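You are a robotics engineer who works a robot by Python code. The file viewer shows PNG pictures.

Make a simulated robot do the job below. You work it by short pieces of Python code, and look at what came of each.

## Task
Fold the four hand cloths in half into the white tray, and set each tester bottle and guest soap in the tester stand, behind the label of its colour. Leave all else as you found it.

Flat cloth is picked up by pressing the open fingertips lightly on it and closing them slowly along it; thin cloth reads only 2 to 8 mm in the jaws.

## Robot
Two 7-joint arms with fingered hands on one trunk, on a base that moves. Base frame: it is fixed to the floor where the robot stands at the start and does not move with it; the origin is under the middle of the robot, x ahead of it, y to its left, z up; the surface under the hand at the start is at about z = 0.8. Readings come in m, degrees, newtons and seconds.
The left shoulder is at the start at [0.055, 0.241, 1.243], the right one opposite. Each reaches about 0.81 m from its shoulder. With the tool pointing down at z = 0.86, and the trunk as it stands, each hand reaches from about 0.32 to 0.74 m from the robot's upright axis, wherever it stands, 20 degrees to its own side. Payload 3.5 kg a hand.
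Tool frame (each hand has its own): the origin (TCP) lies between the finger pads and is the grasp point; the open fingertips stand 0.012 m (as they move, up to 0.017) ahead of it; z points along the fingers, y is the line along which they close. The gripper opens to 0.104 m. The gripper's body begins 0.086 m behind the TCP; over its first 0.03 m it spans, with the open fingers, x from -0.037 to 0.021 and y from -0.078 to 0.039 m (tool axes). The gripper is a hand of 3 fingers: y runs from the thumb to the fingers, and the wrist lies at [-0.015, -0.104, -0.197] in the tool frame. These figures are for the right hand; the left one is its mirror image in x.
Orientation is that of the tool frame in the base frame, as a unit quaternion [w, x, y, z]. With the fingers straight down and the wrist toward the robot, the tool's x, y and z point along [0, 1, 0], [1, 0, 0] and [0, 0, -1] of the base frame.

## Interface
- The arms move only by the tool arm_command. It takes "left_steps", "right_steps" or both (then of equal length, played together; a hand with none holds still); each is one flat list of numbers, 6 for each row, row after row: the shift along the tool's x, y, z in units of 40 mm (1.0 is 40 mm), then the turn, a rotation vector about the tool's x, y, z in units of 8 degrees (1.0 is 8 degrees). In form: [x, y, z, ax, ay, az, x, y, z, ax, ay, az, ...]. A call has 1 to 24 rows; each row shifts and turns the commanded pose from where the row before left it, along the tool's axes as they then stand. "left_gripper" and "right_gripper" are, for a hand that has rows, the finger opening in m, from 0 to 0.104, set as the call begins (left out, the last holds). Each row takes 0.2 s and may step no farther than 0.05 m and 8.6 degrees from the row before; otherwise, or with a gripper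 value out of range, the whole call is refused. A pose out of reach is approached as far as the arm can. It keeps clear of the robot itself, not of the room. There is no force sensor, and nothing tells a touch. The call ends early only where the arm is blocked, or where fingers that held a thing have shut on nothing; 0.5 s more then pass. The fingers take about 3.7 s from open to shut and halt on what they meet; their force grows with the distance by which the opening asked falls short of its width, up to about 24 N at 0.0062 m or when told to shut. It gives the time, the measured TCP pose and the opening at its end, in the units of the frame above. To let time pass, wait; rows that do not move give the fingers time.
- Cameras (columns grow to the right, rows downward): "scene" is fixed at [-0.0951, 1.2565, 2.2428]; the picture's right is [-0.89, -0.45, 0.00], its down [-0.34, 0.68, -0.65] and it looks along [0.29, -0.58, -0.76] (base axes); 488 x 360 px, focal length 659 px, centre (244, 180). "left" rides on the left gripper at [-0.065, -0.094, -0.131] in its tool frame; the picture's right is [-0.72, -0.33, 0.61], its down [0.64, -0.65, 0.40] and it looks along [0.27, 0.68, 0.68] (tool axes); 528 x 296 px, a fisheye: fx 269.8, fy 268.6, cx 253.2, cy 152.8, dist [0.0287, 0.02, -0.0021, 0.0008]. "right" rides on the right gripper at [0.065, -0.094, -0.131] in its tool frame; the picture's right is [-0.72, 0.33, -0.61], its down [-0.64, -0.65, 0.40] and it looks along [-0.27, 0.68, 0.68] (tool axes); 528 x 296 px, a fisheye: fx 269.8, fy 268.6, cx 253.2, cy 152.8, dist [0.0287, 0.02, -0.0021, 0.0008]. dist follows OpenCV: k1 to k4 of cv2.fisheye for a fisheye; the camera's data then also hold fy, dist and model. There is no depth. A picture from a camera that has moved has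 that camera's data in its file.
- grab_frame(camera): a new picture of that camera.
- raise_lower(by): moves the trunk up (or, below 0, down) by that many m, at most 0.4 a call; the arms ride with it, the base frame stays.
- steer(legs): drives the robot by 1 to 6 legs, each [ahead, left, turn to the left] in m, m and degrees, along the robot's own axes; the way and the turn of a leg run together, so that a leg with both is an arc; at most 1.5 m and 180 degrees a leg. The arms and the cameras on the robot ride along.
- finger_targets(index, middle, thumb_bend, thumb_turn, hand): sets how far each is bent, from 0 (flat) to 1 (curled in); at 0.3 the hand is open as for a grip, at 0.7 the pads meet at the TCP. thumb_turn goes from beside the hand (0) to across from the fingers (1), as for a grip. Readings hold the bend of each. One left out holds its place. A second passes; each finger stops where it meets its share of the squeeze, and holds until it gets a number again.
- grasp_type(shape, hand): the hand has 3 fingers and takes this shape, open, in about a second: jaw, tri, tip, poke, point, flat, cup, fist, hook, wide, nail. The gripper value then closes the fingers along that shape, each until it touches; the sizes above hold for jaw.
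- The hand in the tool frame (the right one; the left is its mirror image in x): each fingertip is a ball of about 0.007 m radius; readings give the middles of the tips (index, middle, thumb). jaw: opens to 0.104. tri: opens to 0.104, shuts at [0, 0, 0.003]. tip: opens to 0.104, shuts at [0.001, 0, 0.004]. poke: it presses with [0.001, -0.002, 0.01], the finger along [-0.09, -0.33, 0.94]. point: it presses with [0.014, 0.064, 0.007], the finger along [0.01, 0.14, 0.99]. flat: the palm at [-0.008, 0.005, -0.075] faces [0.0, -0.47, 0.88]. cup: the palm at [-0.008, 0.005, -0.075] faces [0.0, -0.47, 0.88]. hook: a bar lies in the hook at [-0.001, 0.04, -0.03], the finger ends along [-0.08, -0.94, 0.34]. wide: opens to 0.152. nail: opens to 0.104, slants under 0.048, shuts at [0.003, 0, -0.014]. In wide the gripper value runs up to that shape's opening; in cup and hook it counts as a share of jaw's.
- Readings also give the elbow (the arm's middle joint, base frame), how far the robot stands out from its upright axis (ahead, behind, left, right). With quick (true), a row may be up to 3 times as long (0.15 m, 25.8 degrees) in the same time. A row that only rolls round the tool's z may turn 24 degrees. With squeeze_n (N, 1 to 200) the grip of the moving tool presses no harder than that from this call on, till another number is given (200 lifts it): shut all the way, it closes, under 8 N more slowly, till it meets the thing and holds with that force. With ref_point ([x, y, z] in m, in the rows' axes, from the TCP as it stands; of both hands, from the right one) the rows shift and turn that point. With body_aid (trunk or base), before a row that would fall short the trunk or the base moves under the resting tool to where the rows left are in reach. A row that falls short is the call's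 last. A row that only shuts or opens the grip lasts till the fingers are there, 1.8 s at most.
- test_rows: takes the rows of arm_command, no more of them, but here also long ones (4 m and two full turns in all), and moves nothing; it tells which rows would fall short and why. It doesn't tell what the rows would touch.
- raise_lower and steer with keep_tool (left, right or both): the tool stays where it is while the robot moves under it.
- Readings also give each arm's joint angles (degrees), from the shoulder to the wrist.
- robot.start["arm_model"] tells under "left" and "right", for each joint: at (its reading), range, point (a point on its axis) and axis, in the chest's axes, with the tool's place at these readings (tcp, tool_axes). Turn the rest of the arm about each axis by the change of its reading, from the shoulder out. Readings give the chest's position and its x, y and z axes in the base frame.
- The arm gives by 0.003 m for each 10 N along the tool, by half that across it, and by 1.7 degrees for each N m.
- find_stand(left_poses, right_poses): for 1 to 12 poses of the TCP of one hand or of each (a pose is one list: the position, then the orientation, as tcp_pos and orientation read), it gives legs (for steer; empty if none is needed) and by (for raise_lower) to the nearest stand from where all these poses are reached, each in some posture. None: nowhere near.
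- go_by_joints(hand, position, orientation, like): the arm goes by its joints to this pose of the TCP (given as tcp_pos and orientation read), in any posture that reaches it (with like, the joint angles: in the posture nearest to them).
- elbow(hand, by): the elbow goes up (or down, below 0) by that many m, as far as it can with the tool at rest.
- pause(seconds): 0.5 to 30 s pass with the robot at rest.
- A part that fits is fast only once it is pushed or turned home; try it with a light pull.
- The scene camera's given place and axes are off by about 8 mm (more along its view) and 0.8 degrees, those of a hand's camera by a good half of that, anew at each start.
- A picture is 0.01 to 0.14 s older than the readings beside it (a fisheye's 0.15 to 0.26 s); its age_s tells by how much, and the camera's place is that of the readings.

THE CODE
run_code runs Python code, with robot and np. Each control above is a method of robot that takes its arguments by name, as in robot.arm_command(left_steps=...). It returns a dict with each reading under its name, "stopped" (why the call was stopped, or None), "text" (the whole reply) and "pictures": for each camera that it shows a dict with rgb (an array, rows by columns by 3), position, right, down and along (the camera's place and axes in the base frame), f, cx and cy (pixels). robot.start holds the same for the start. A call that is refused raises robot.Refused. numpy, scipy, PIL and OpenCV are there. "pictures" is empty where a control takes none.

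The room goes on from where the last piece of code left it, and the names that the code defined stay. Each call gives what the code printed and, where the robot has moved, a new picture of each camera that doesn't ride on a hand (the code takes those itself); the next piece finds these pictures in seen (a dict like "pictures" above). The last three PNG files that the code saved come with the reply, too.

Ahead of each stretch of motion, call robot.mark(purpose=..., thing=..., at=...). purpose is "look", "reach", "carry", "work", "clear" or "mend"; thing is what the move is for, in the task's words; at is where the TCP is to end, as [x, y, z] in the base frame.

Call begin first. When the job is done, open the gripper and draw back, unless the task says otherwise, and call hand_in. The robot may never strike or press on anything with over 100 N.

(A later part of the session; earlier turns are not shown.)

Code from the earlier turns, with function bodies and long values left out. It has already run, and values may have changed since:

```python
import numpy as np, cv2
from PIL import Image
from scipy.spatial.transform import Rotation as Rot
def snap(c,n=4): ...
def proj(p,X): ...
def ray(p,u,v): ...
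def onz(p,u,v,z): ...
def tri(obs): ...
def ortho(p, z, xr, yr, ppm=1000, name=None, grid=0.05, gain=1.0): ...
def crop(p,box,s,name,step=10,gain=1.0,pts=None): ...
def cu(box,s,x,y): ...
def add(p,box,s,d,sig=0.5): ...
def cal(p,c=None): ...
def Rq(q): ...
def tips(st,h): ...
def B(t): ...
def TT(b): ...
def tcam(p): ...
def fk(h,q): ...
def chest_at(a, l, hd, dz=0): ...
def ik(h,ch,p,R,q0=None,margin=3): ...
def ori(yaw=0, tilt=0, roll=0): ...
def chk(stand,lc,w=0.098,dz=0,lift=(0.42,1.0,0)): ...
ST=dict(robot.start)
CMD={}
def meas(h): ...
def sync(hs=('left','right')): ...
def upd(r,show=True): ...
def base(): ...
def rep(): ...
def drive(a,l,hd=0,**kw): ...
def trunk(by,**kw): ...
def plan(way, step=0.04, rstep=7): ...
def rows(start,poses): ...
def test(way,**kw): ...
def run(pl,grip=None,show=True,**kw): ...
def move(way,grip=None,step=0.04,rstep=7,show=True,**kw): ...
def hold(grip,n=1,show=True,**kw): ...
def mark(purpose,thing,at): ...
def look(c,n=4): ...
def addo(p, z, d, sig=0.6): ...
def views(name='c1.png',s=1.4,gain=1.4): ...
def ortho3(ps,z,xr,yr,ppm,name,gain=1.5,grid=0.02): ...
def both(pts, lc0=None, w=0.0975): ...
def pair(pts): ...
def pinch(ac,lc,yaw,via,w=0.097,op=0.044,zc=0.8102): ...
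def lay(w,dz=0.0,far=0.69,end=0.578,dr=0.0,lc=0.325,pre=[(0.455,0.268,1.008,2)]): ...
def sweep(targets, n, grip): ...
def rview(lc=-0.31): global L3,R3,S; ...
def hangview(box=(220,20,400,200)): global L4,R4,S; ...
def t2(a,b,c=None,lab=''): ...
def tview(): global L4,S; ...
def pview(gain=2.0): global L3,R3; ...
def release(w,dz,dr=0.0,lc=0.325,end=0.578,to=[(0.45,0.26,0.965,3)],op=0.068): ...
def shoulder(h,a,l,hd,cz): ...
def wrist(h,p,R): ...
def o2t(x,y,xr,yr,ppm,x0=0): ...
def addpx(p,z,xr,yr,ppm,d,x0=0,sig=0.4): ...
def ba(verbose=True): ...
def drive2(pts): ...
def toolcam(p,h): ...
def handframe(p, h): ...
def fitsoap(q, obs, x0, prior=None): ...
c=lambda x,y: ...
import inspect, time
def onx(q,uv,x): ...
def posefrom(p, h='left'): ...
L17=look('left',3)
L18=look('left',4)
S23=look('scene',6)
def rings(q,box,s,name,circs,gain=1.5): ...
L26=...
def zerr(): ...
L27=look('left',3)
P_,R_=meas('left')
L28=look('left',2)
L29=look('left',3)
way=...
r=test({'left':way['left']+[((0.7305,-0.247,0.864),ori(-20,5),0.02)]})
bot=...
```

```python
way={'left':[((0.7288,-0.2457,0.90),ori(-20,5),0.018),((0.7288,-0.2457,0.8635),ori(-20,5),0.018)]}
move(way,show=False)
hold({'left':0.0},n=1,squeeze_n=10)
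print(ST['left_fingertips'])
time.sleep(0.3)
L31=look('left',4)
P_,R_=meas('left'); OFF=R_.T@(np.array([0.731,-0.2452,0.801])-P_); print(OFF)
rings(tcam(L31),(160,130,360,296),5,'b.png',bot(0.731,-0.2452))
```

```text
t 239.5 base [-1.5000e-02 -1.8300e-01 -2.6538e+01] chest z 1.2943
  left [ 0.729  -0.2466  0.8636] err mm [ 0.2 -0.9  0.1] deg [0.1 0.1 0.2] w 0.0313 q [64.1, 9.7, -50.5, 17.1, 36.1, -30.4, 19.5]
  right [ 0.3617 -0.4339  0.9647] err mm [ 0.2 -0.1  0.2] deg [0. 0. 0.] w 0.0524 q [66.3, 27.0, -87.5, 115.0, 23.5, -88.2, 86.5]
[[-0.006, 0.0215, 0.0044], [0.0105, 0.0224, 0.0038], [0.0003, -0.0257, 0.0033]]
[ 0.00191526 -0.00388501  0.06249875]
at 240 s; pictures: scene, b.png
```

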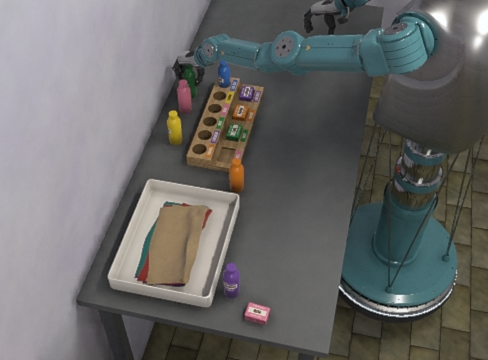

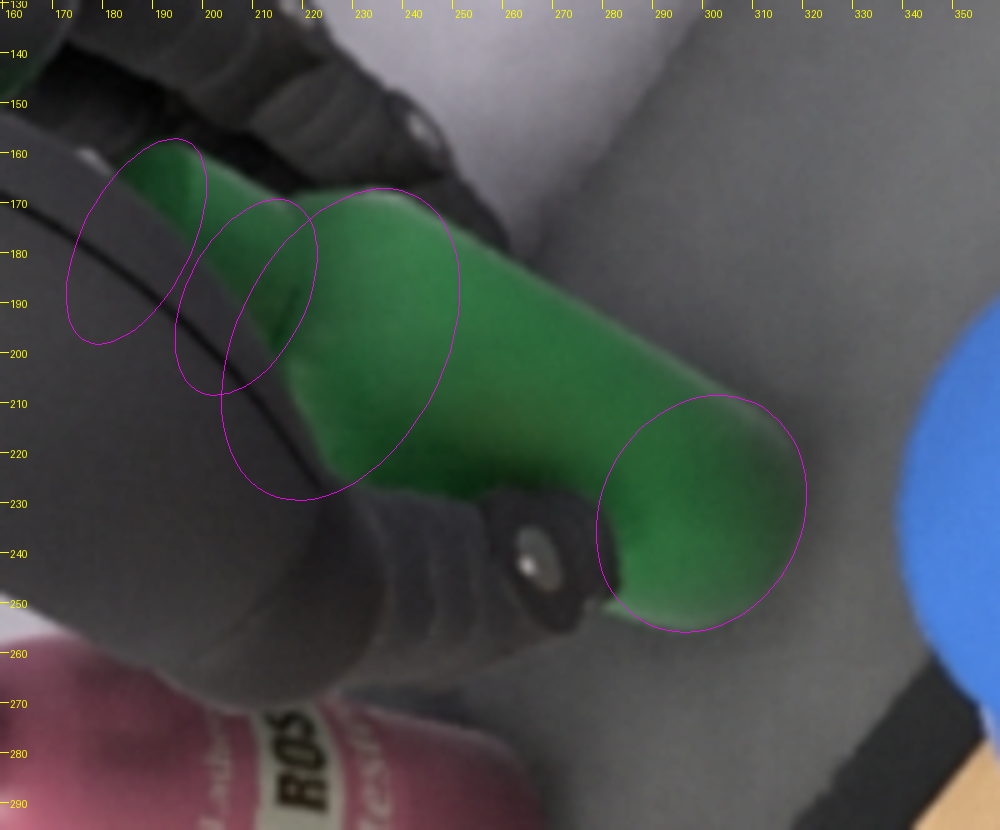

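```python
def over(hole,R,zb):
    # TCP so that the bottle's foot is at height zb over the hole
    return np.array([hole[0],hole[1],zb])-R@OFF
def showins(p,hole,name='b.png'):
    P_,R_=meas('left'); f=P_+R_@OFF; print('foot',f.round(4))
    rings(tcam(p),(220,170,360,296),7,name,bot(f[0],f[1],f[2])+[((hole[0],hole[1],0.840),0.0208,(255,0,0,220))])
H3=(0.629,-0.106); R=ori(-5,5); T=over(H3,R,0.848)-np.array([0.0004,-0.0008,0])
mark('carry','green tester bottle',(T[0],T[1],0.876))
way={'left':[((0.728,-0.2457,0.895),ori(-20,5),0.016),((0.70,-0.238,0.923),ori(-18,5),0.025),((0.645,-0.175,0.928),ori(-11,5),0.04),(T,R,0.026)]}
r=test(way)
if 'short' not in r['text']:
    move(way)
    time.sleep(0.4)
    L32=look('left',5)
    showins(L32,H3)
```

```text
10 rows: every row is in reach
left fingertips at the last pose, as now bent (base frame): [[0.658, 0.043, 0.909], [0.655, 0.06, 0.909], [0.61, 0.042, 0.906]]
t 241.9 base [-1.4000e-02 -1.8300e-01 -2.6538e+01] chest z 1.2938
  left [ 0.6276 -0.1071  0.9109] err mm [ 0.7 -0.1  0.3] deg [-0.1 -0.2 -0.2] w 0.0313 q [37.9, 49.8, -48.5, 95.4, 19.9, -64.6, 64.3]
  right [ 0.3618 -0.4337  0.9649] err mm [0.2 0.  0.4] deg [0. 0. 0.] w 0.0524 q [66.4, 27.1, -87.5, 115.1, 23.6, -88.2, 86.5]
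foot [ 0.6296 -0.1054  0.8483]
at 242 s; pictures: scene, b.png
```

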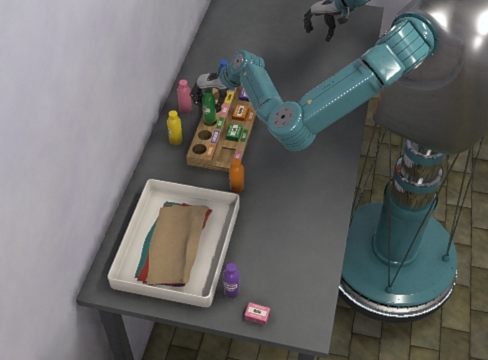

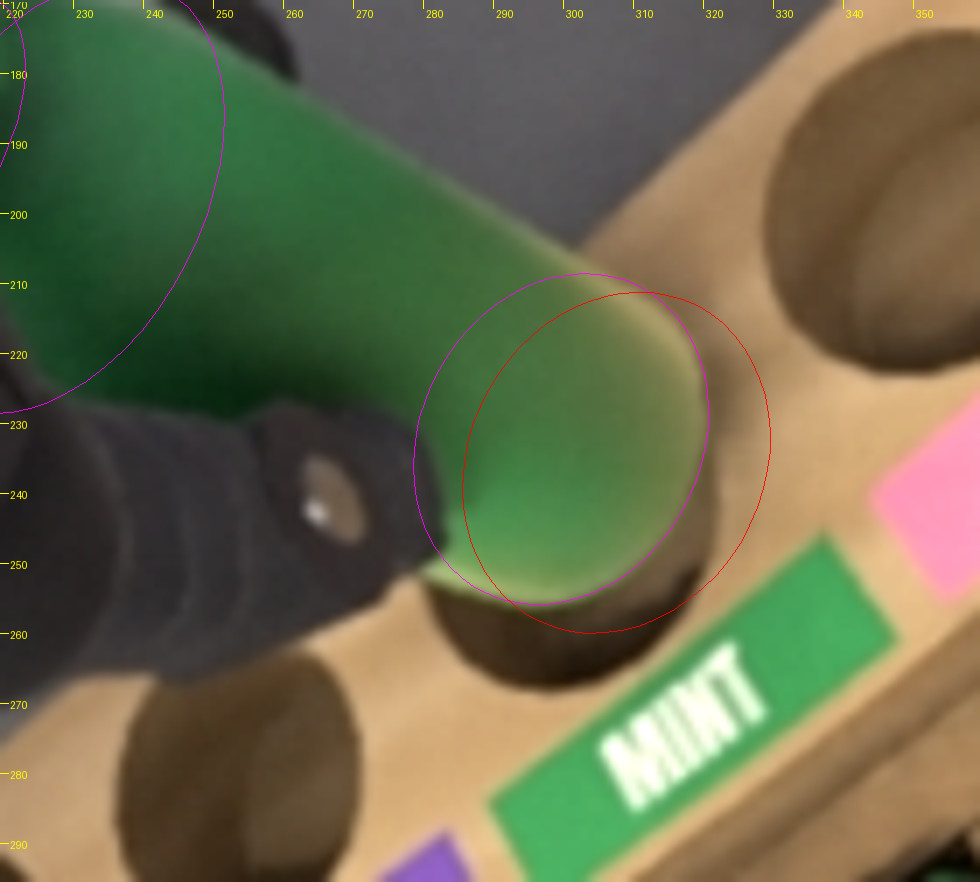

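```python
L33=look('left',5); S33=look('scene',6)
print(np.abs(L33['rgb'].astype(float)-L32['rgb']).mean(), TT(L33['position']),TT(L32['position']))
Image.fromarray(np.hstack([np.array(crop(p,(170,50,280,200),5,None,gain=1.3)) for p in (S23,S33)])).save('a.png')
ims=[np.array(ortho(tcam(p),0.840,(0.575,0.675),(-0.33,0.06),3000,None,gain=1.4,grid=0.02)) for p in (L18,L26,L29,L33)]
Image.fromarray(np.vstack(ims)).save('b.png')
Image.fromarray(L33['rgb']).resize((1056,592),Image.BICUBIC).save('c.png')
```

```text
4.732073693011193 [ 0.5170929  -0.16228662  1.0327    ] [ 0.5170929  -0.16228662  1.0327    ]
at 242 s; pictures: a.png, b.png, c.png
```

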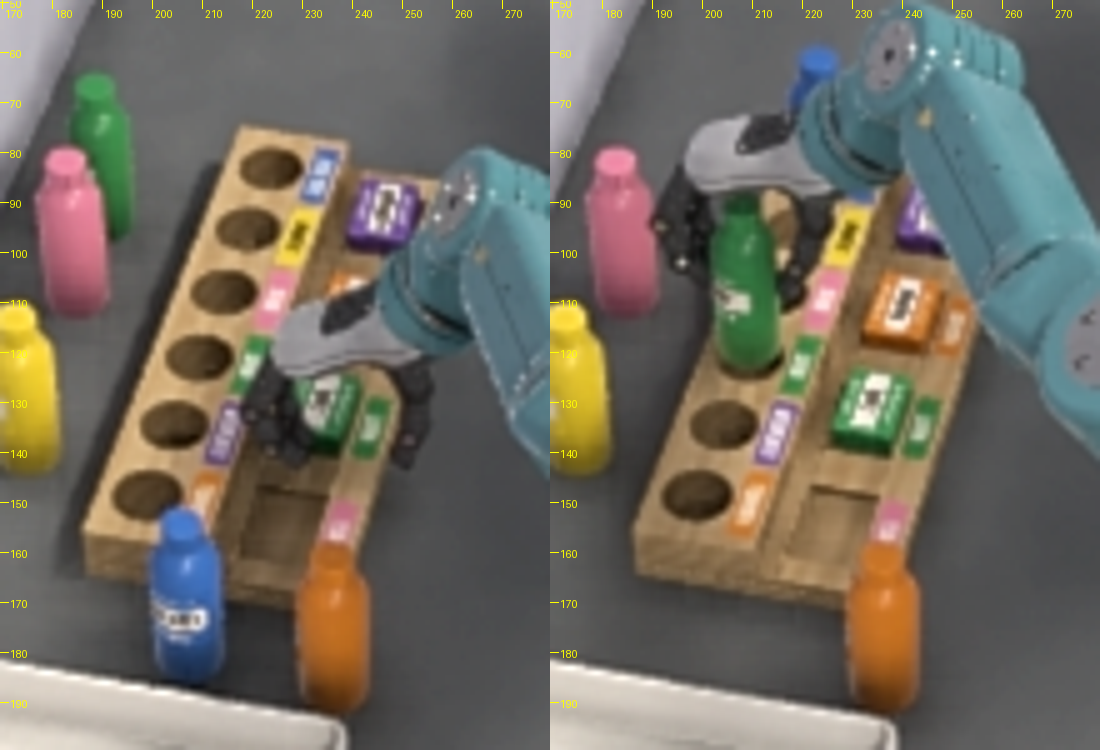

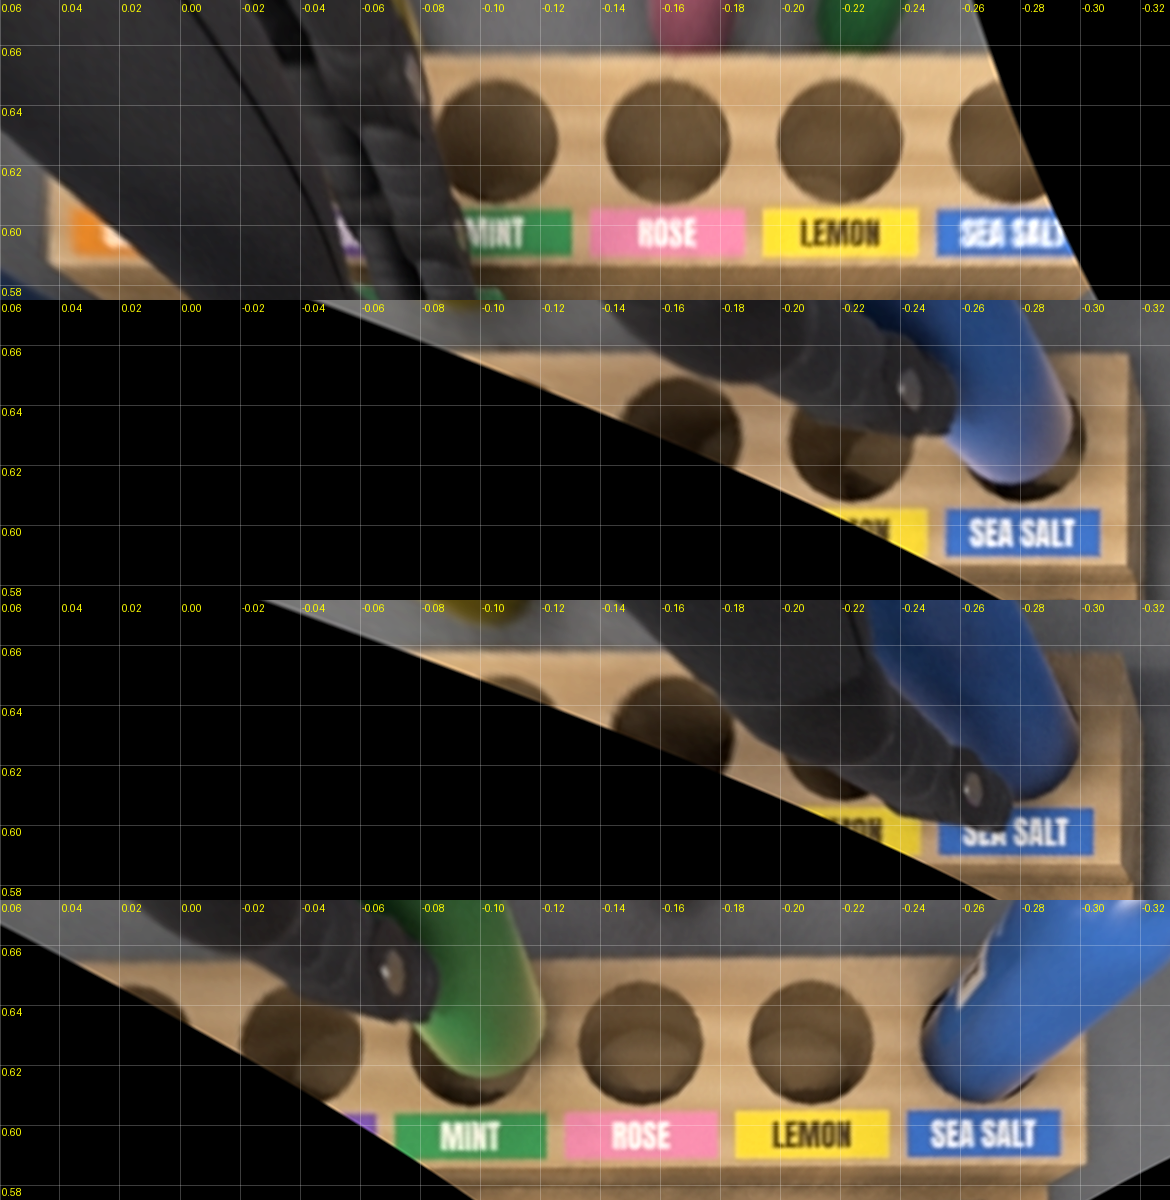

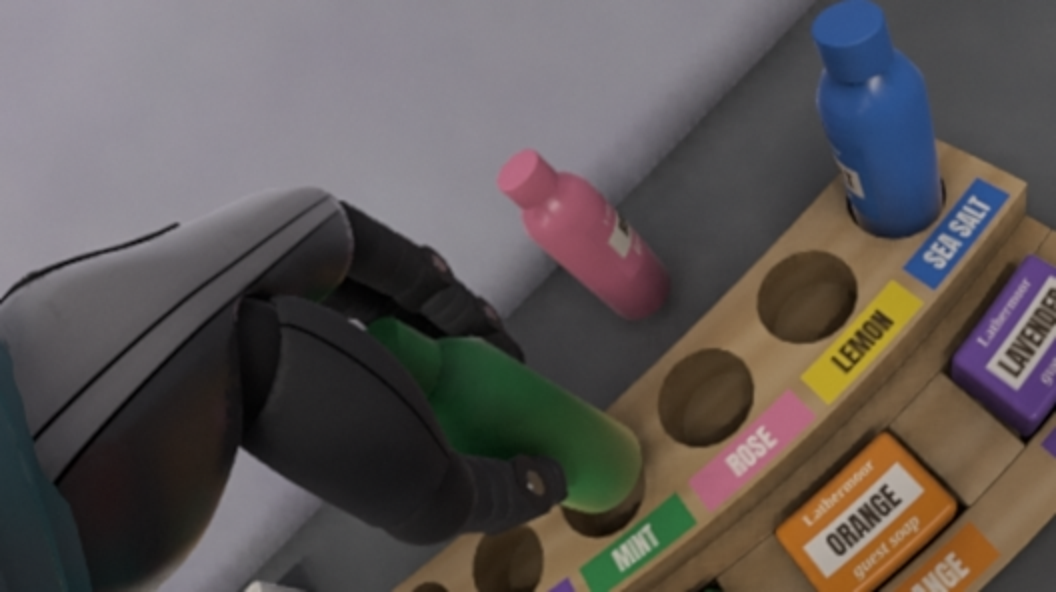

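```python
upd(robot.pause(seconds=0.5))
L34=look('left',5); showins(L34,H3)
```

```text
t 242.4 base [-1.4000e-02 -1.8300e-01 -2.6538e+01] chest z 1.2938
  left [ 0.6277 -0.1078  0.9109] err mm [ 0.9 -0.8  0.3] deg [ 0.  -0.1 -0.3] w 0.0313 q [38.0, 49.8, -48.5, 95.3, 20.0, -64.7, 64.2]
  right [ 0.3618 -0.4339  0.9647] err mm [ 0.3 -0.2  0.2] deg [0. 0. 0.] w 0.0524 q [66.4, 27.0, -87.5, 115.1, 23.6, -88.3, 86.5]
foot [ 0.6296 -0.106   0.8483]
at 242 s; pictures: scene, b.png
```

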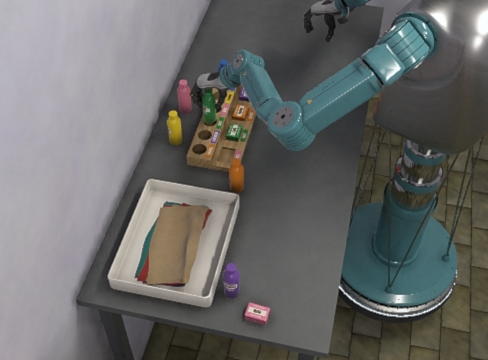

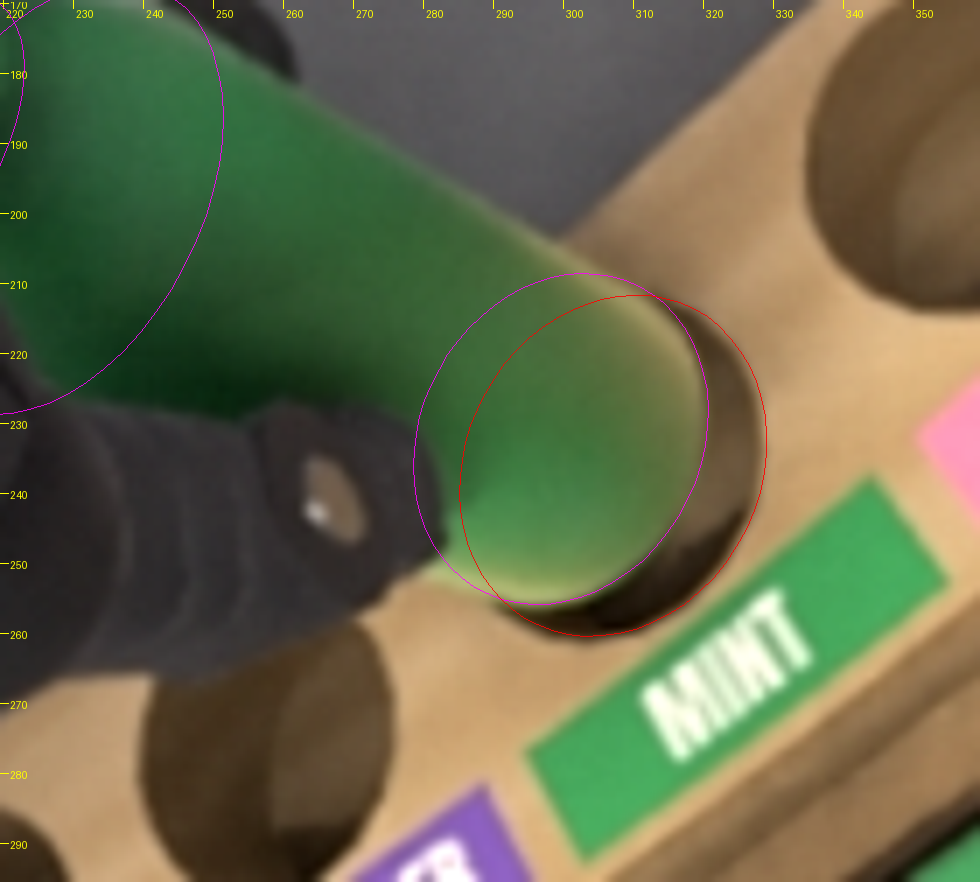

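```python
def insert(dxy,zend,thing,w=0.056):
    p,R=CMD['left']; x,y=p[0]+dxy[0],p[1]+dxy[1]
    move({'left':[((x,y,p[2]-0.005),R,0.005),((x,y,p[2]-0.015),R,0.005),((x,y,zend+0.005),R,0.008),((x,y,zend),R,0.005)]})
    P_,R_=meas('left'); print('z err',round(zerr(),4),'foot',(P_+R_@OFF).round(4))
    return zerr()
e=insert((-0.0008,0.0004),0.8752,'green')
L35=look('left',3); showins(L35,H3)
```

```text
t 244.1 base [-1.5000e-02 -1.8300e-01 -2.6538e+01] chest z 1.2938
  left [ 0.6269 -0.107   0.8754] err mm [ 0.8 -0.5  0.2] deg [ 0.  -0.1 -0.3] w 0.0313 q [35.6, 47.3, -49.3, 90.4, 16.5, -60.1, 65.4]
  right [ 0.3618 -0.4338  0.9647] err mm [ 0.3 -0.1  0.2] deg [0. 0. 0.] w 0.0524 q [66.4, 27.0, -87.5, 115.1, 23.6, -88.3, 86.5]
z err 0.0002 foot [ 0.6288 -0.1053  0.8128]
foot [ 0.6288 -0.1053  0.8128]
at 244 s; pictures: scene, b.png
```

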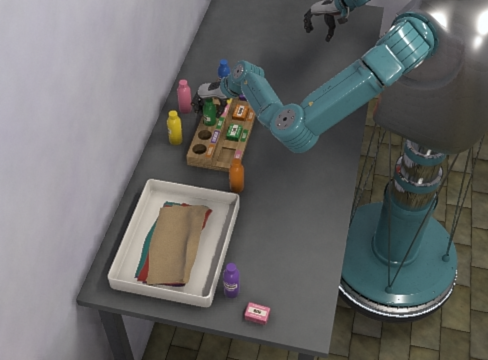

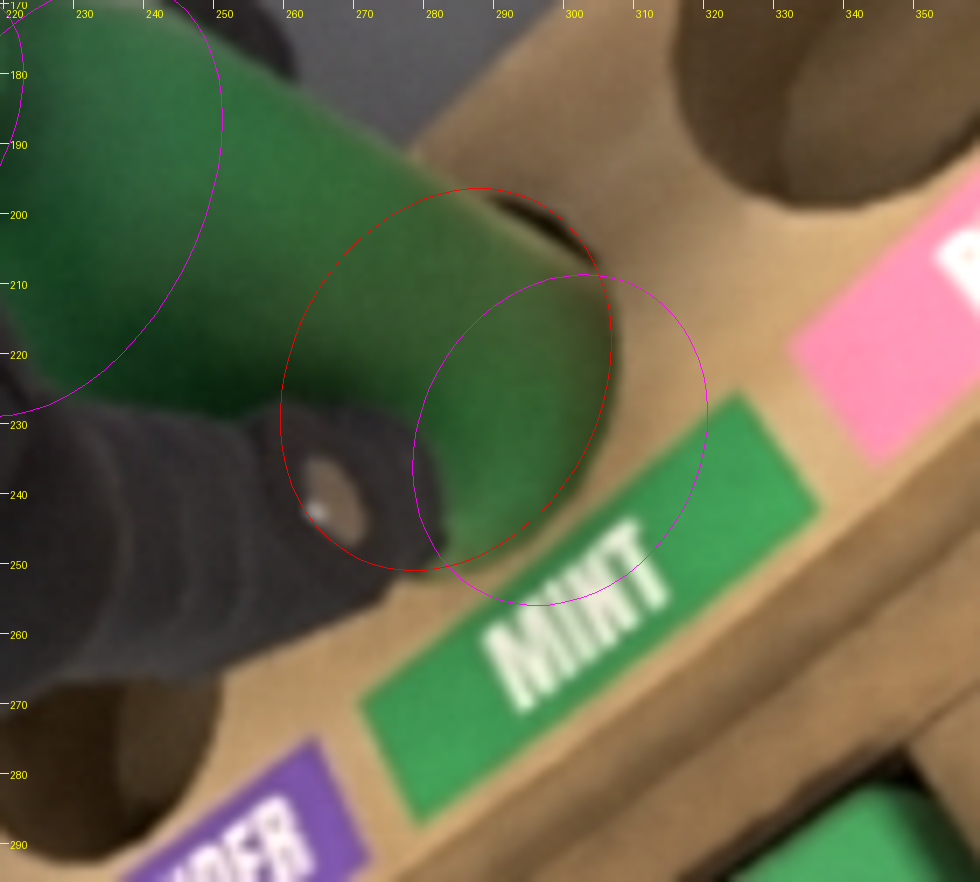

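```python
rings(tcam(L34),(235,65,345,170),8,'b.png',bot(0.7265,-0.1756,col=(0,255,255,220)))
mark('clear','green tester bottle',(0.627,-0.107,0.945))
hold({'left':0.056},n=1)
```

```text
t 245.5 base [-1.5000e-02 -1.8300e-01 -2.6538e+01] chest z 1.2938
  left [ 0.6267 -0.1072  0.8755] err mm [ 0.7 -0.6  0.3] deg [ 0.  -0.1 -0.3] w 0.0543 q [35.6, 47.3, -49.2, 90.4, 16.4, -60.1, 65.4]
  right [ 0.3617 -0.4339  0.9647] err mm [ 0.2 -0.1  0.2] deg [0. 0. 0.] w 0.0524 q [66.4, 27.0, -87.5, 115.1, 23.6, -88.3, 86.5]
at 246 s; pictures: scene, b.png
```

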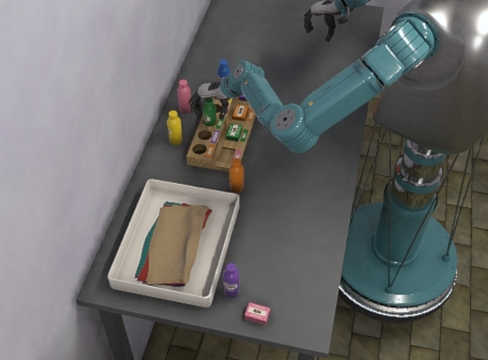

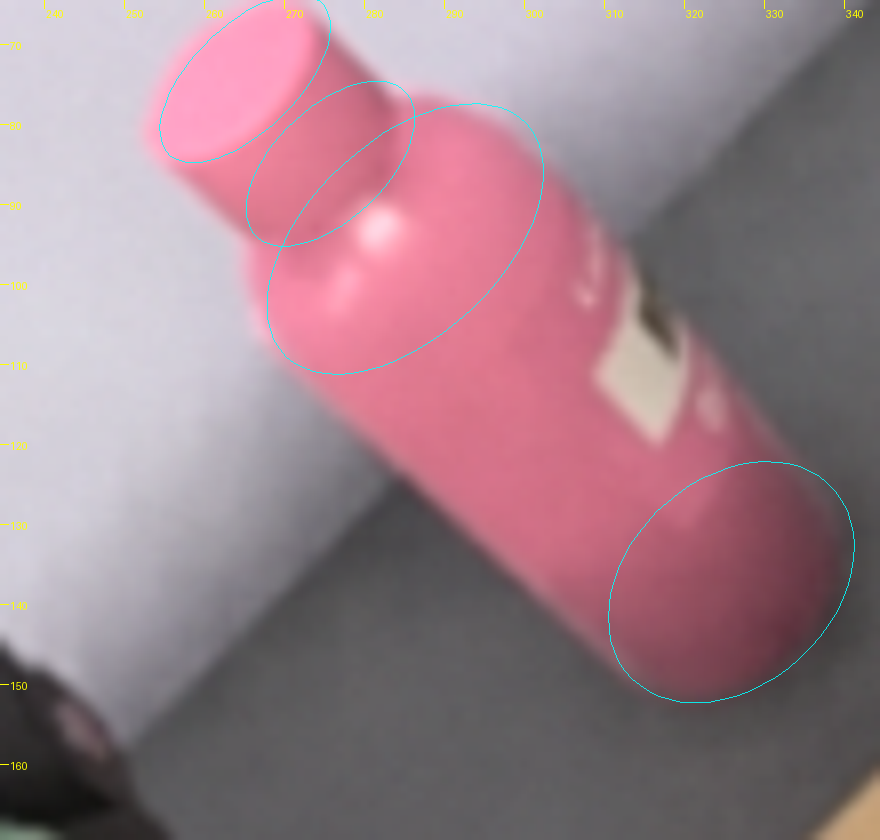

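```python
def griptcp(c,yaw,z=0.8635):
    Rz=Rot.from_euler('z',yaw,degrees=True).as_matrix()
    return np.array([c[0],c[1],z])-Rz@np.array([0.0012,0.0019,0])-np.array([0.0005,-0.0008,0])
def closeon(c):
    global OFF
    hold({'left':0.0},n=1,squeeze_n=10); print(ST['left_fingertips'])
    p=look('left',4); P_,R_=meas('left'); OFF=R_.T@(np.array([c[0],c[1],0.801])-P_); print('OFF',OFF.round(4))
    rings(tcam(p),(160,130,360,296),5,'b.png',bot(c[0],c[1],col=(0,255,255,220))); return p
C=(0.7268,-0.1743); R=ori(-8,5); T=griptcp(C,-8); p0=CMD['left'][0]
up=lambda p,z:np.array([p[0],p[1],z])
way={'left':[(up(p0,0.912),ori(-5,5),0.02),(up(p0+[0.007,-0.005,0],0.946),ori(-5,5),0.02),(up(0.3*p0+0.7*T,0.953),ori(-7,5),0.04),(up(T,0.93),R,0.022),(T,R,0.018)]}
r=test(way)
if 'short' not in r['text']:
    mark('reach','pink tester bottle',T)
    move(way,show=False)
    L36=closeon(C)
```

```text
12 rows: every row is in reach
left fingertips at the last pose, as now bent (base frame): [[0.781, 0.0, 0.863], [0.78, 0.017, 0.863], [0.711, -0.001, 0.858]]
t 250.0 base [-1.5000e-02 -1.8300e-01 -2.6538e+01] chest z 1.2943
  left [ 0.7251 -0.1763  0.8635] err mm [ 0.2 -1.1  0. ] deg [ 0.1 -0.  -0.1] w 0.0316 q [53.8, 24.9, -50.4, 46.3, 21.7, -44.6, 45.7]
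  right [ 0.3617 -0.4339  0.9648] err mm [ 0.2 -0.1  0.3] deg [0. 0. 0.] w 0.0524 q [66.3, 27.0, -87.5, 115.0, 23.5, -88.2, 86.5]
[[-0.0057, 0.0223, 0.0042], [0.0106, 0.0226, 0.0044], [-0.0004, -0.0252, 0.0035]]
OFF [ 0.0022 -0.0041  0.0624]
at 250 s; pictures: scene, b.png
```

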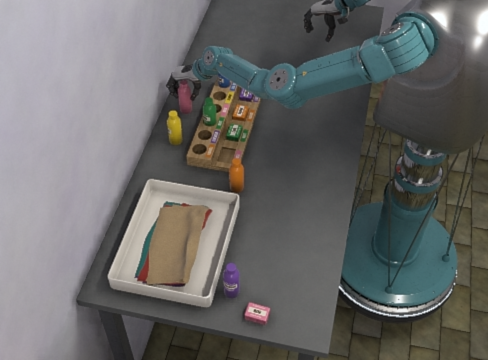

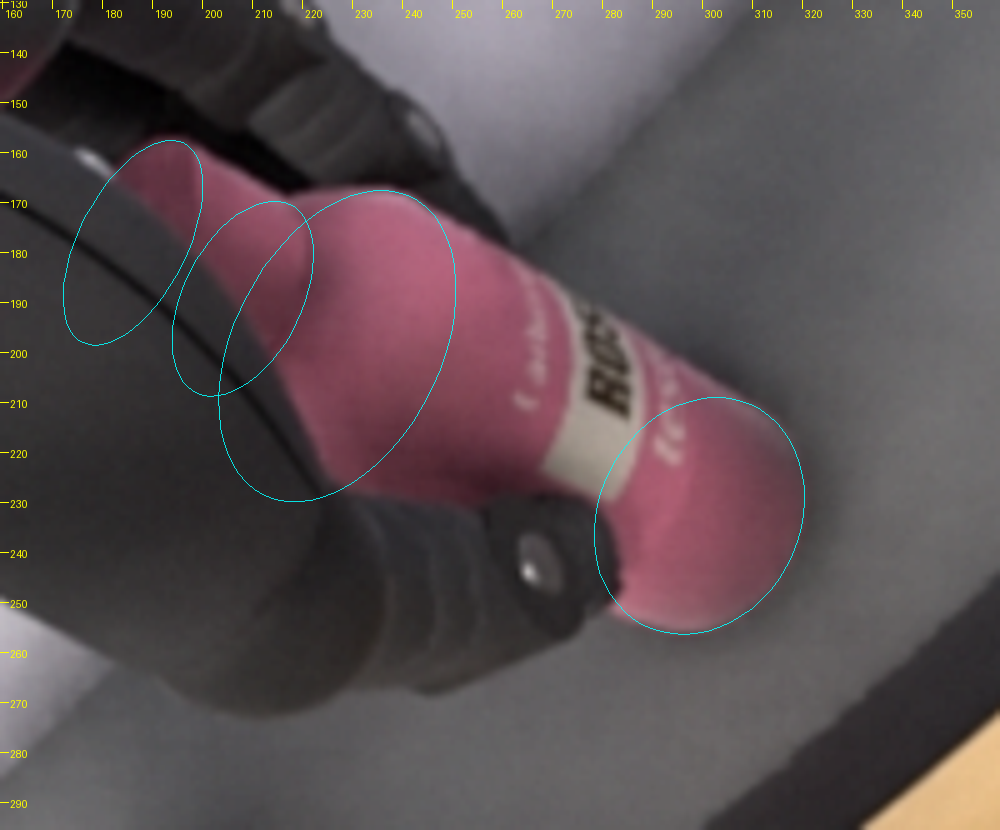

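```python
OFF=OFF+np.array([0,0.0004,0])
H4=(0.6288,-0.1638); R=ori(0,5); T=over(H4,R,0.848)-np.array([0.0007,-0.0007,0]); p0=CMD['left'][0]
mark('carry','pink tester bottle',(T[0],T[1],0.876))
way={'left':[(up(p0,0.895),ori(-8,5),0.016),((0.70,-0.172,0.921),ori(-6,5),0.022),(up(T+[0.012,-0.001,0],0.921),ori(0,5),0.03),(T,R,0.009)]}
r=test(way)
if 'short' not in r['text']:
    move(way,show=False); upd(robot.pause(seconds=0.5))
    L37=look('left',5)
    showins(L37,H4)
```

```text
9 rows: every row is in reach
left fingertips at the last pose, as now bent (base frame): [[0.671, -0.012, 0.909], [0.667, 0.005, 0.909], [0.624, -0.017, 0.906]]
t 252.8 base [-1.5000e-02 -1.8300e-01 -2.6538e+01] chest z 1.2938
  left [ 0.6268 -0.166   0.9108] err mm [ 0.5 -0.7  0.3] deg [ 0.1  0.3 -0.1] w 0.0316 q [43.2, 38.5, -51.1, 89.7, 14.2, -73.7, 68.8]
  right [ 0.3617 -0.4338  0.9648] err mm [ 0.2 -0.   0.3] deg [0. 0. 0.] w 0.0524 q [66.4, 27.0, -87.5, 115.1, 23.6, -88.3, 86.5]
foot [ 0.6283 -0.1638  0.8483]
at 253 s; pictures: scene, b.png
```

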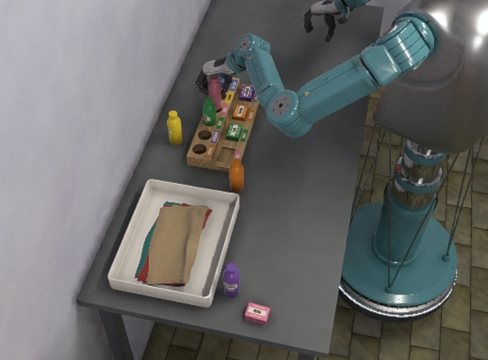

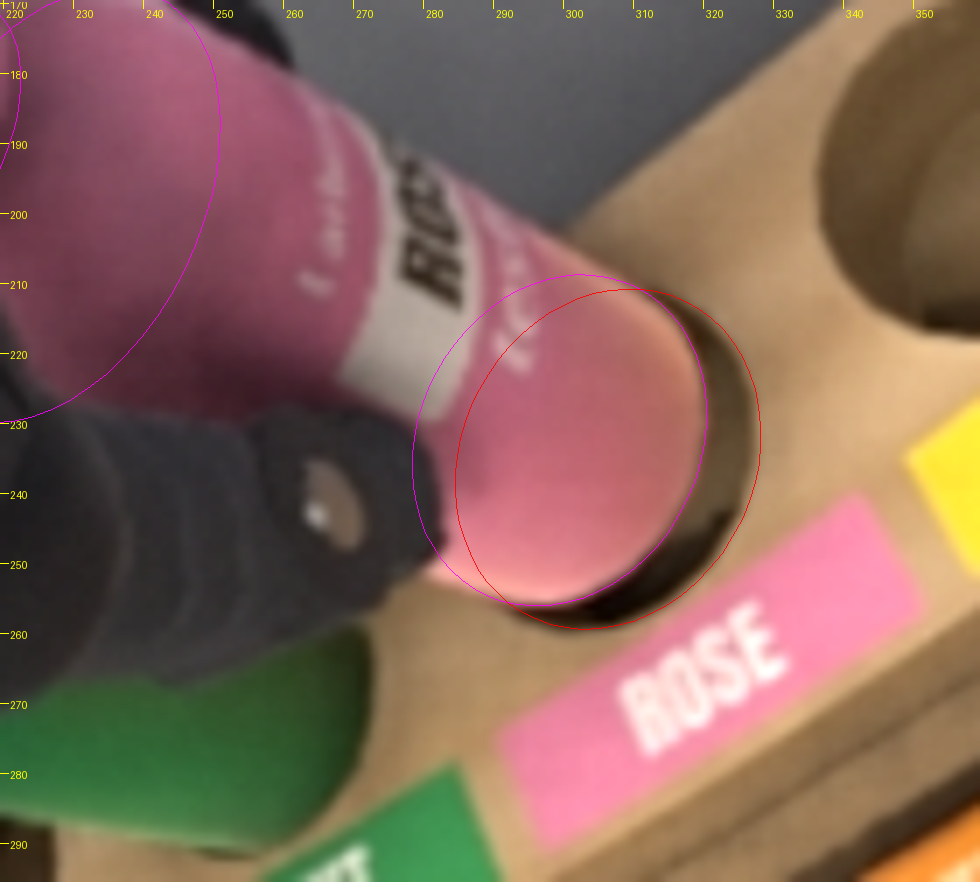

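```python
e=insert((0.0004,0.0002),0.8745,'pink')
L38=look('left',3); showins(L38,H4)
if e<0.003:
    mark('clear','pink tester bottle',(0.627,-0.166,0.945))
    hold({'left':0.056},n=1)
    L39=look('left',4)
    Image.fromarray(L39['rgb']).resize((1056,592),Image.BICUBIC).save('a.png')
rings(tcam(L17),(215,0,445,225),4,'c.png',bot(0.7195,-0.039,col=(0,0,255,220)),gain=1.1)
```

```text
t 254.5 base [-1.5000e-02 -1.8300e-01 -2.6538e+01] chest z 1.2938
  left [ 0.6278 -0.166   0.8754] err mm [ 1.1 -0.9  0.9] deg [ 0.2  0.2 -0.1] w 0.031 q [41.1, 36.3, -51.8, 84.2, 11.2, -68.5, 69.9]
  right [ 0.3617 -0.4339  0.9648] err mm [ 0.2 -0.1  0.3] deg [0. 0. 0.] w 0.0524 q [66.4, 27.0, -87.5, 115.1, 23.6, -88.3, 86.5]
z err 0.0009 foot [ 0.6294 -0.1636  0.8129]
foot [ 0.6294 -0.1636  0.8129]
t 256.0 base [-1.5000e-02 -1.8300e-01 -2.6538e+01] chest z 1.2938
  left [ 0.6275 -0.1662  0.8745] err mm [ 0.7 -1.1  0. ] deg [ 0.1  0.3 -0.1] w 0.0554 q [41.0, 36.2, -51.9, 84.1, 11.2, -68.4, 70.0]
  right [ 0.3617 -0.4339  0.9647] err mm [ 0.2 -0.1  0.2] deg [0. 0. 0.] w 0.0524 q [66.4, 27.0, -87.5, 115.1, 23.6, -88.3, 86.5]
at 256 s; pictures: scene, b.png, a.png, c.png
```

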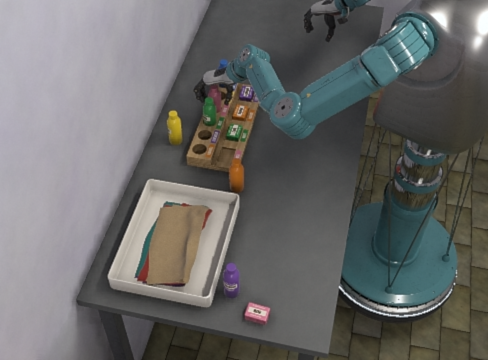

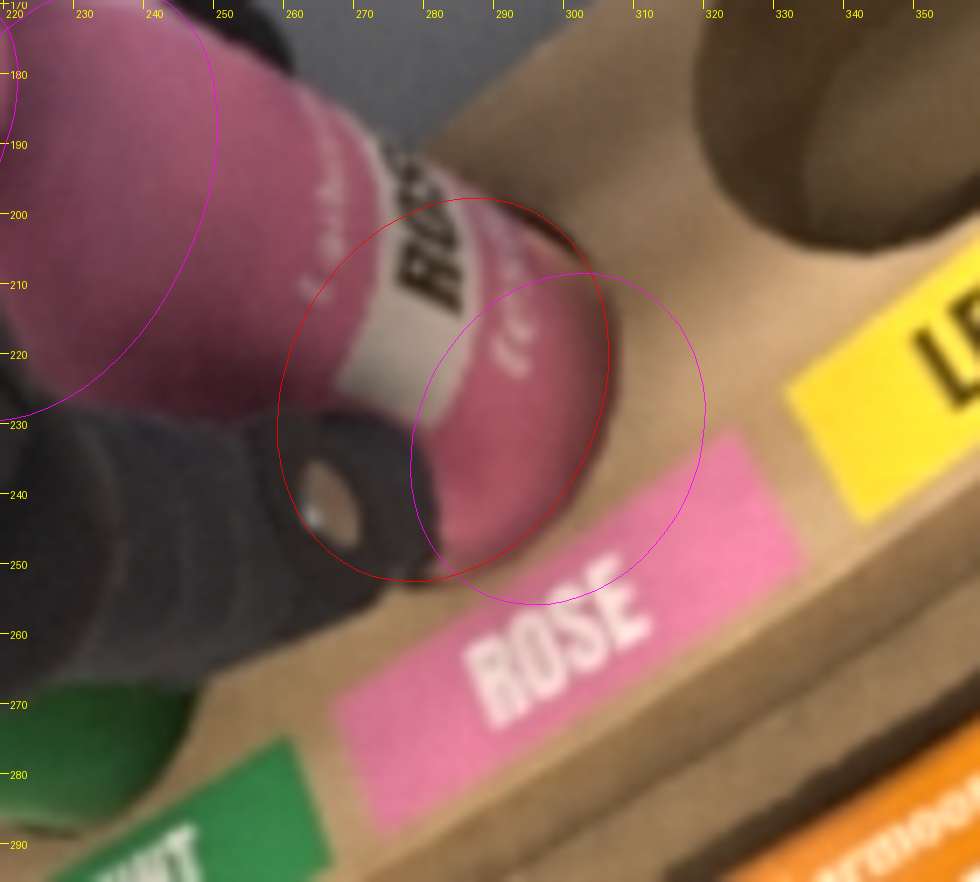

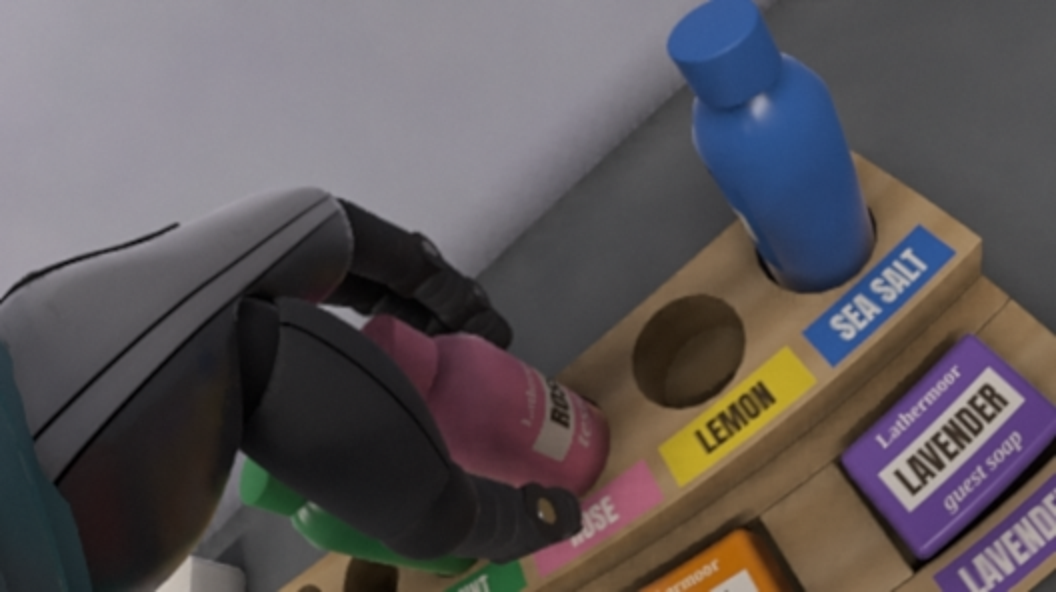

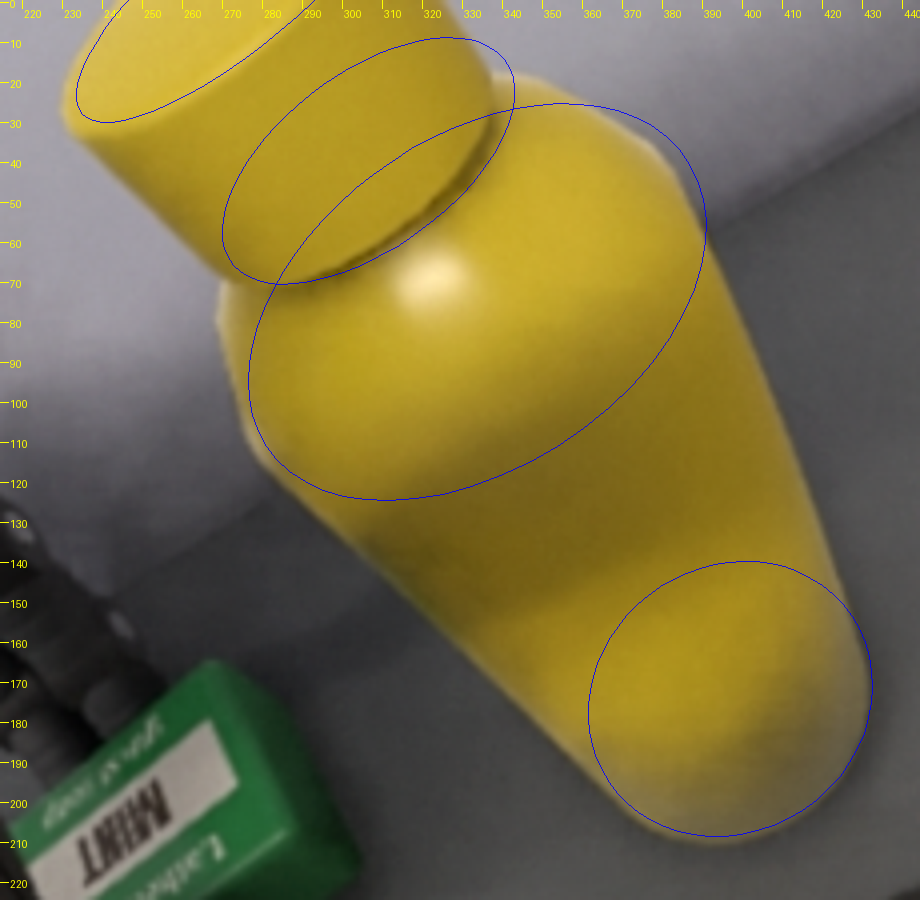

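```python
C=(0.7193,-0.0384); R=ori(0,5); T=griptcp(C,0); p0=CMD['left'][0]
way={'left':[(up(p0,0.912),R,0.02),(up(p0+[0.007,0.005,0],0.948),R,0.02),(up(0.25*p0+0.75*T,0.955),R,0.04),(up(T,0.93),R,0.022),(T,R,0.018)]}
r=test(way)
if 'short' not in r['text']:
    mark('reach','yellow tester bottle',T)
    move(way,show=False)
    L40=closeon(C)
```

```text
14 rows: every row is in reach
left fingertips at the last pose, as now bent (base frame): [[0.741, 0.135, 0.863], [0.738, 0.152, 0.863], [0.672, 0.124, 0.858]]
t 261.1 base [-1.5000e-02 -1.8300e-01 -2.6538e+01] chest z 1.294
  left [ 0.7177 -0.0408  0.8635] err mm [ 0.1 -1.3  0. ] deg [ 0.1  0.3 -0.1] w 0.0313 q [43.4, 43.2, -46.5, 62.6, 25.3, -46.6, 51.2]
  right [ 0.3616 -0.4339  0.9648] err mm [ 0.1 -0.1  0.3] deg [0. 0. 0.] w 0.0524 q [66.4, 27.0, -87.5, 115.1, 23.5, -88.2, 86.5]
[[-0.0056, 0.0227, 0.0037], [0.0111, 0.0232, 0.0042], [-0.0008, -0.0249, 0.0029]]
OFF [ 0.0023 -0.0035  0.0624]
at 261 s; pictures: scene, b.png
```

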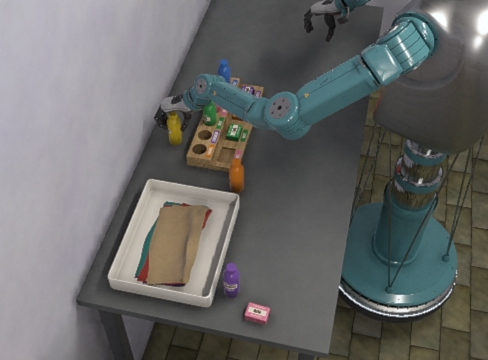

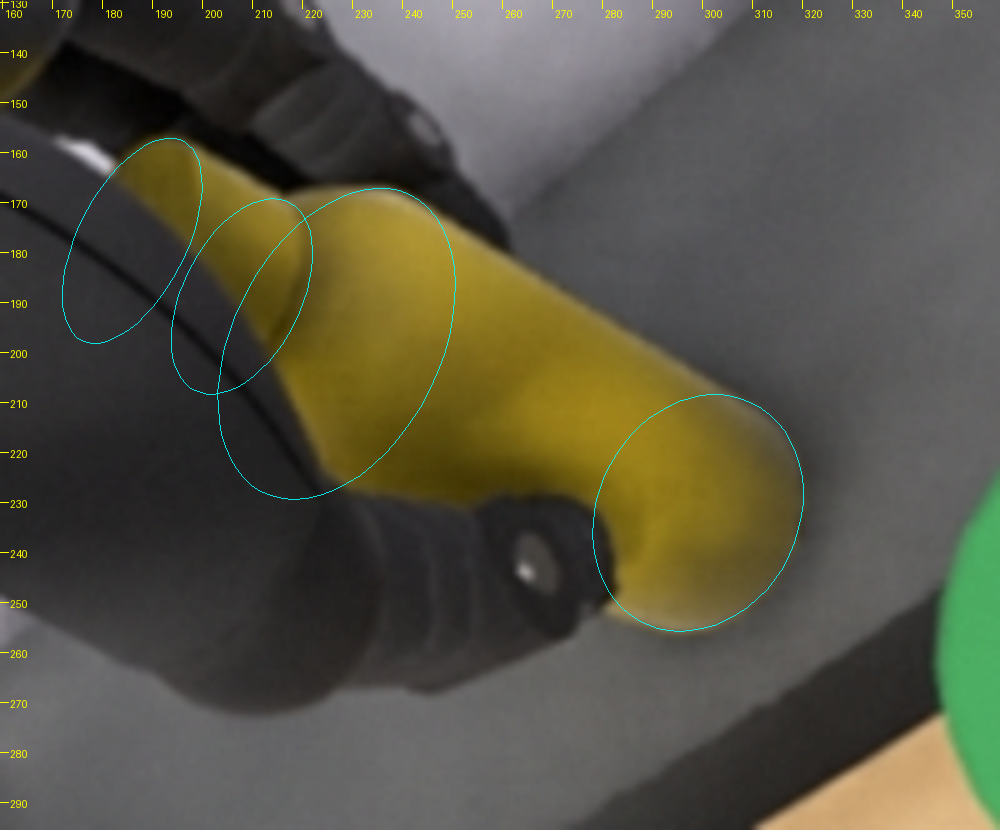

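```python
H5=(0.6289,-0.2222); R=ori(0,5); T=over(H5,R,0.848)-np.array([0.0005,-0.0008,0]); p0=CMD['left'][0]
mark('carry','yellow tester bottle',(T[0],T[1],0.876))
way={'left':[(up(p0,0.893),R,0.016),((0.718,-0.08,0.924),R,0.028),((0.716,-0.18,0.93),R,0.04),((0.692,-0.221,0.928),R,0.028),(up(T+[0.012,0,0],0.921),R,0.028),(T,R,0.009)]}
r=test(way)
if 'short' not in r['text']:
    move(way,show=False); upd(robot.pause(seconds=0.5))
    L41=look('left',5)
    showins(L41,H5)
```

```text
13 rows: every row is in reach
left fingertips at the last pose, as now bent (base frame): [[0.685, -0.069, 0.909], [0.682, -0.052, 0.909], [0.638, -0.074, 0.906]]
t 264.5 base [-1.5000e-02 -1.8300e-01 -2.6538e+01] chest z 1.2937
  left [ 0.6271 -0.2245  0.9111] err mm [ 0.6 -0.8  0.6] deg [ 0.1  0.3 -0.1] w 0.0313 q [47.6, 28.7, -53.0, 81.8, 11.0, -75.7, 69.0]
  right [ 0.3617 -0.4339  0.9646] err mm [ 0.2 -0.1  0.1] deg [0. 0. 0.] w 0.0524 q [66.4, 27.0, -87.5, 115.1, 23.6, -88.3, 86.5]
foot [ 0.6287 -0.2221  0.8486]
at 265 s; pictures: scene, b.png
```

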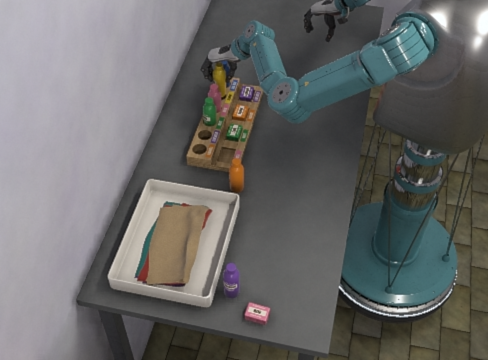

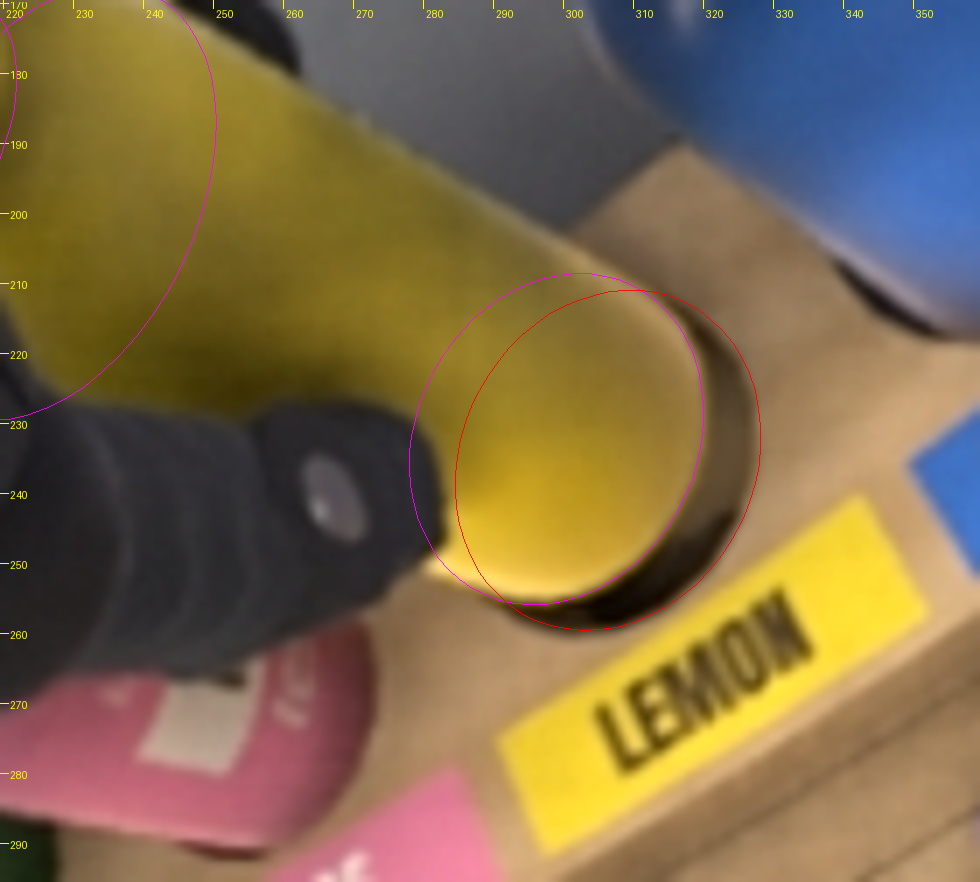

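```python
e=insert((-0.0004,0.0007),0.8745,'yellow')
L42=look('left',3); showins(L42,H5)
if e<0.003:
    mark('clear','yellow tester bottle',(0.627,-0.224,0.945))
    hold({'left':0.056},n=1)
    L43=look('left',4)
    Image.fromarray(L43['rgb']).resize((1056,592),Image.BICUBIC).save('a.png')
S43=look('scene',6)
rings(tcam(S43),(215,145,260,200),14,'c.png',bot(0.499,0.098,col=(0,255,255,220)),gain=1.2)
```

```text
t 266.2 base [-1.5000e-02 -1.8300e-01 -2.6538e+01] chest z 1.2937
  left [ 0.6268 -0.2237  0.8753] err mm [ 0.7 -0.7  0.8] deg [ 0.1  0.3 -0.1] w 0.0315 q [45.4, 26.9, -53.7, 76.4, 8.3, -70.4, 70.4]
  right [ 0.3617 -0.4339  0.9648] err mm [ 0.2 -0.1  0.3] deg [0. 0. 0.] w 0.0524 q [66.4, 27.0, -87.5, 115.1, 23.6, -88.3, 86.5]
z err 0.0008 foot [ 0.6284 -0.2213  0.8128]
foot [ 0.6284 -0.2213  0.8128]
t 267.7 base [-1.5000e-02 -1.8300e-01 -2.6538e+01] chest z 1.2937
  left [ 0.6265 -0.2239  0.8743] err mm [ 0.5 -0.8 -0.2] deg [ 0.1  0.3 -0.1] w 0.0558 q [45.3, 26.8, -53.7, 76.3, 8.2, -70.3, 70.4]
  right [ 0.3617 -0.4339  0.9647] err mm [ 0.2 -0.1  0.2] deg [0. 0. 0.] w 0.0524 q [66.4, 27.0, -87.5, 115.1, 23.6, -88.3, 86.5]
at 268 s; pictures: scene, b.png, a.png, c.png
```

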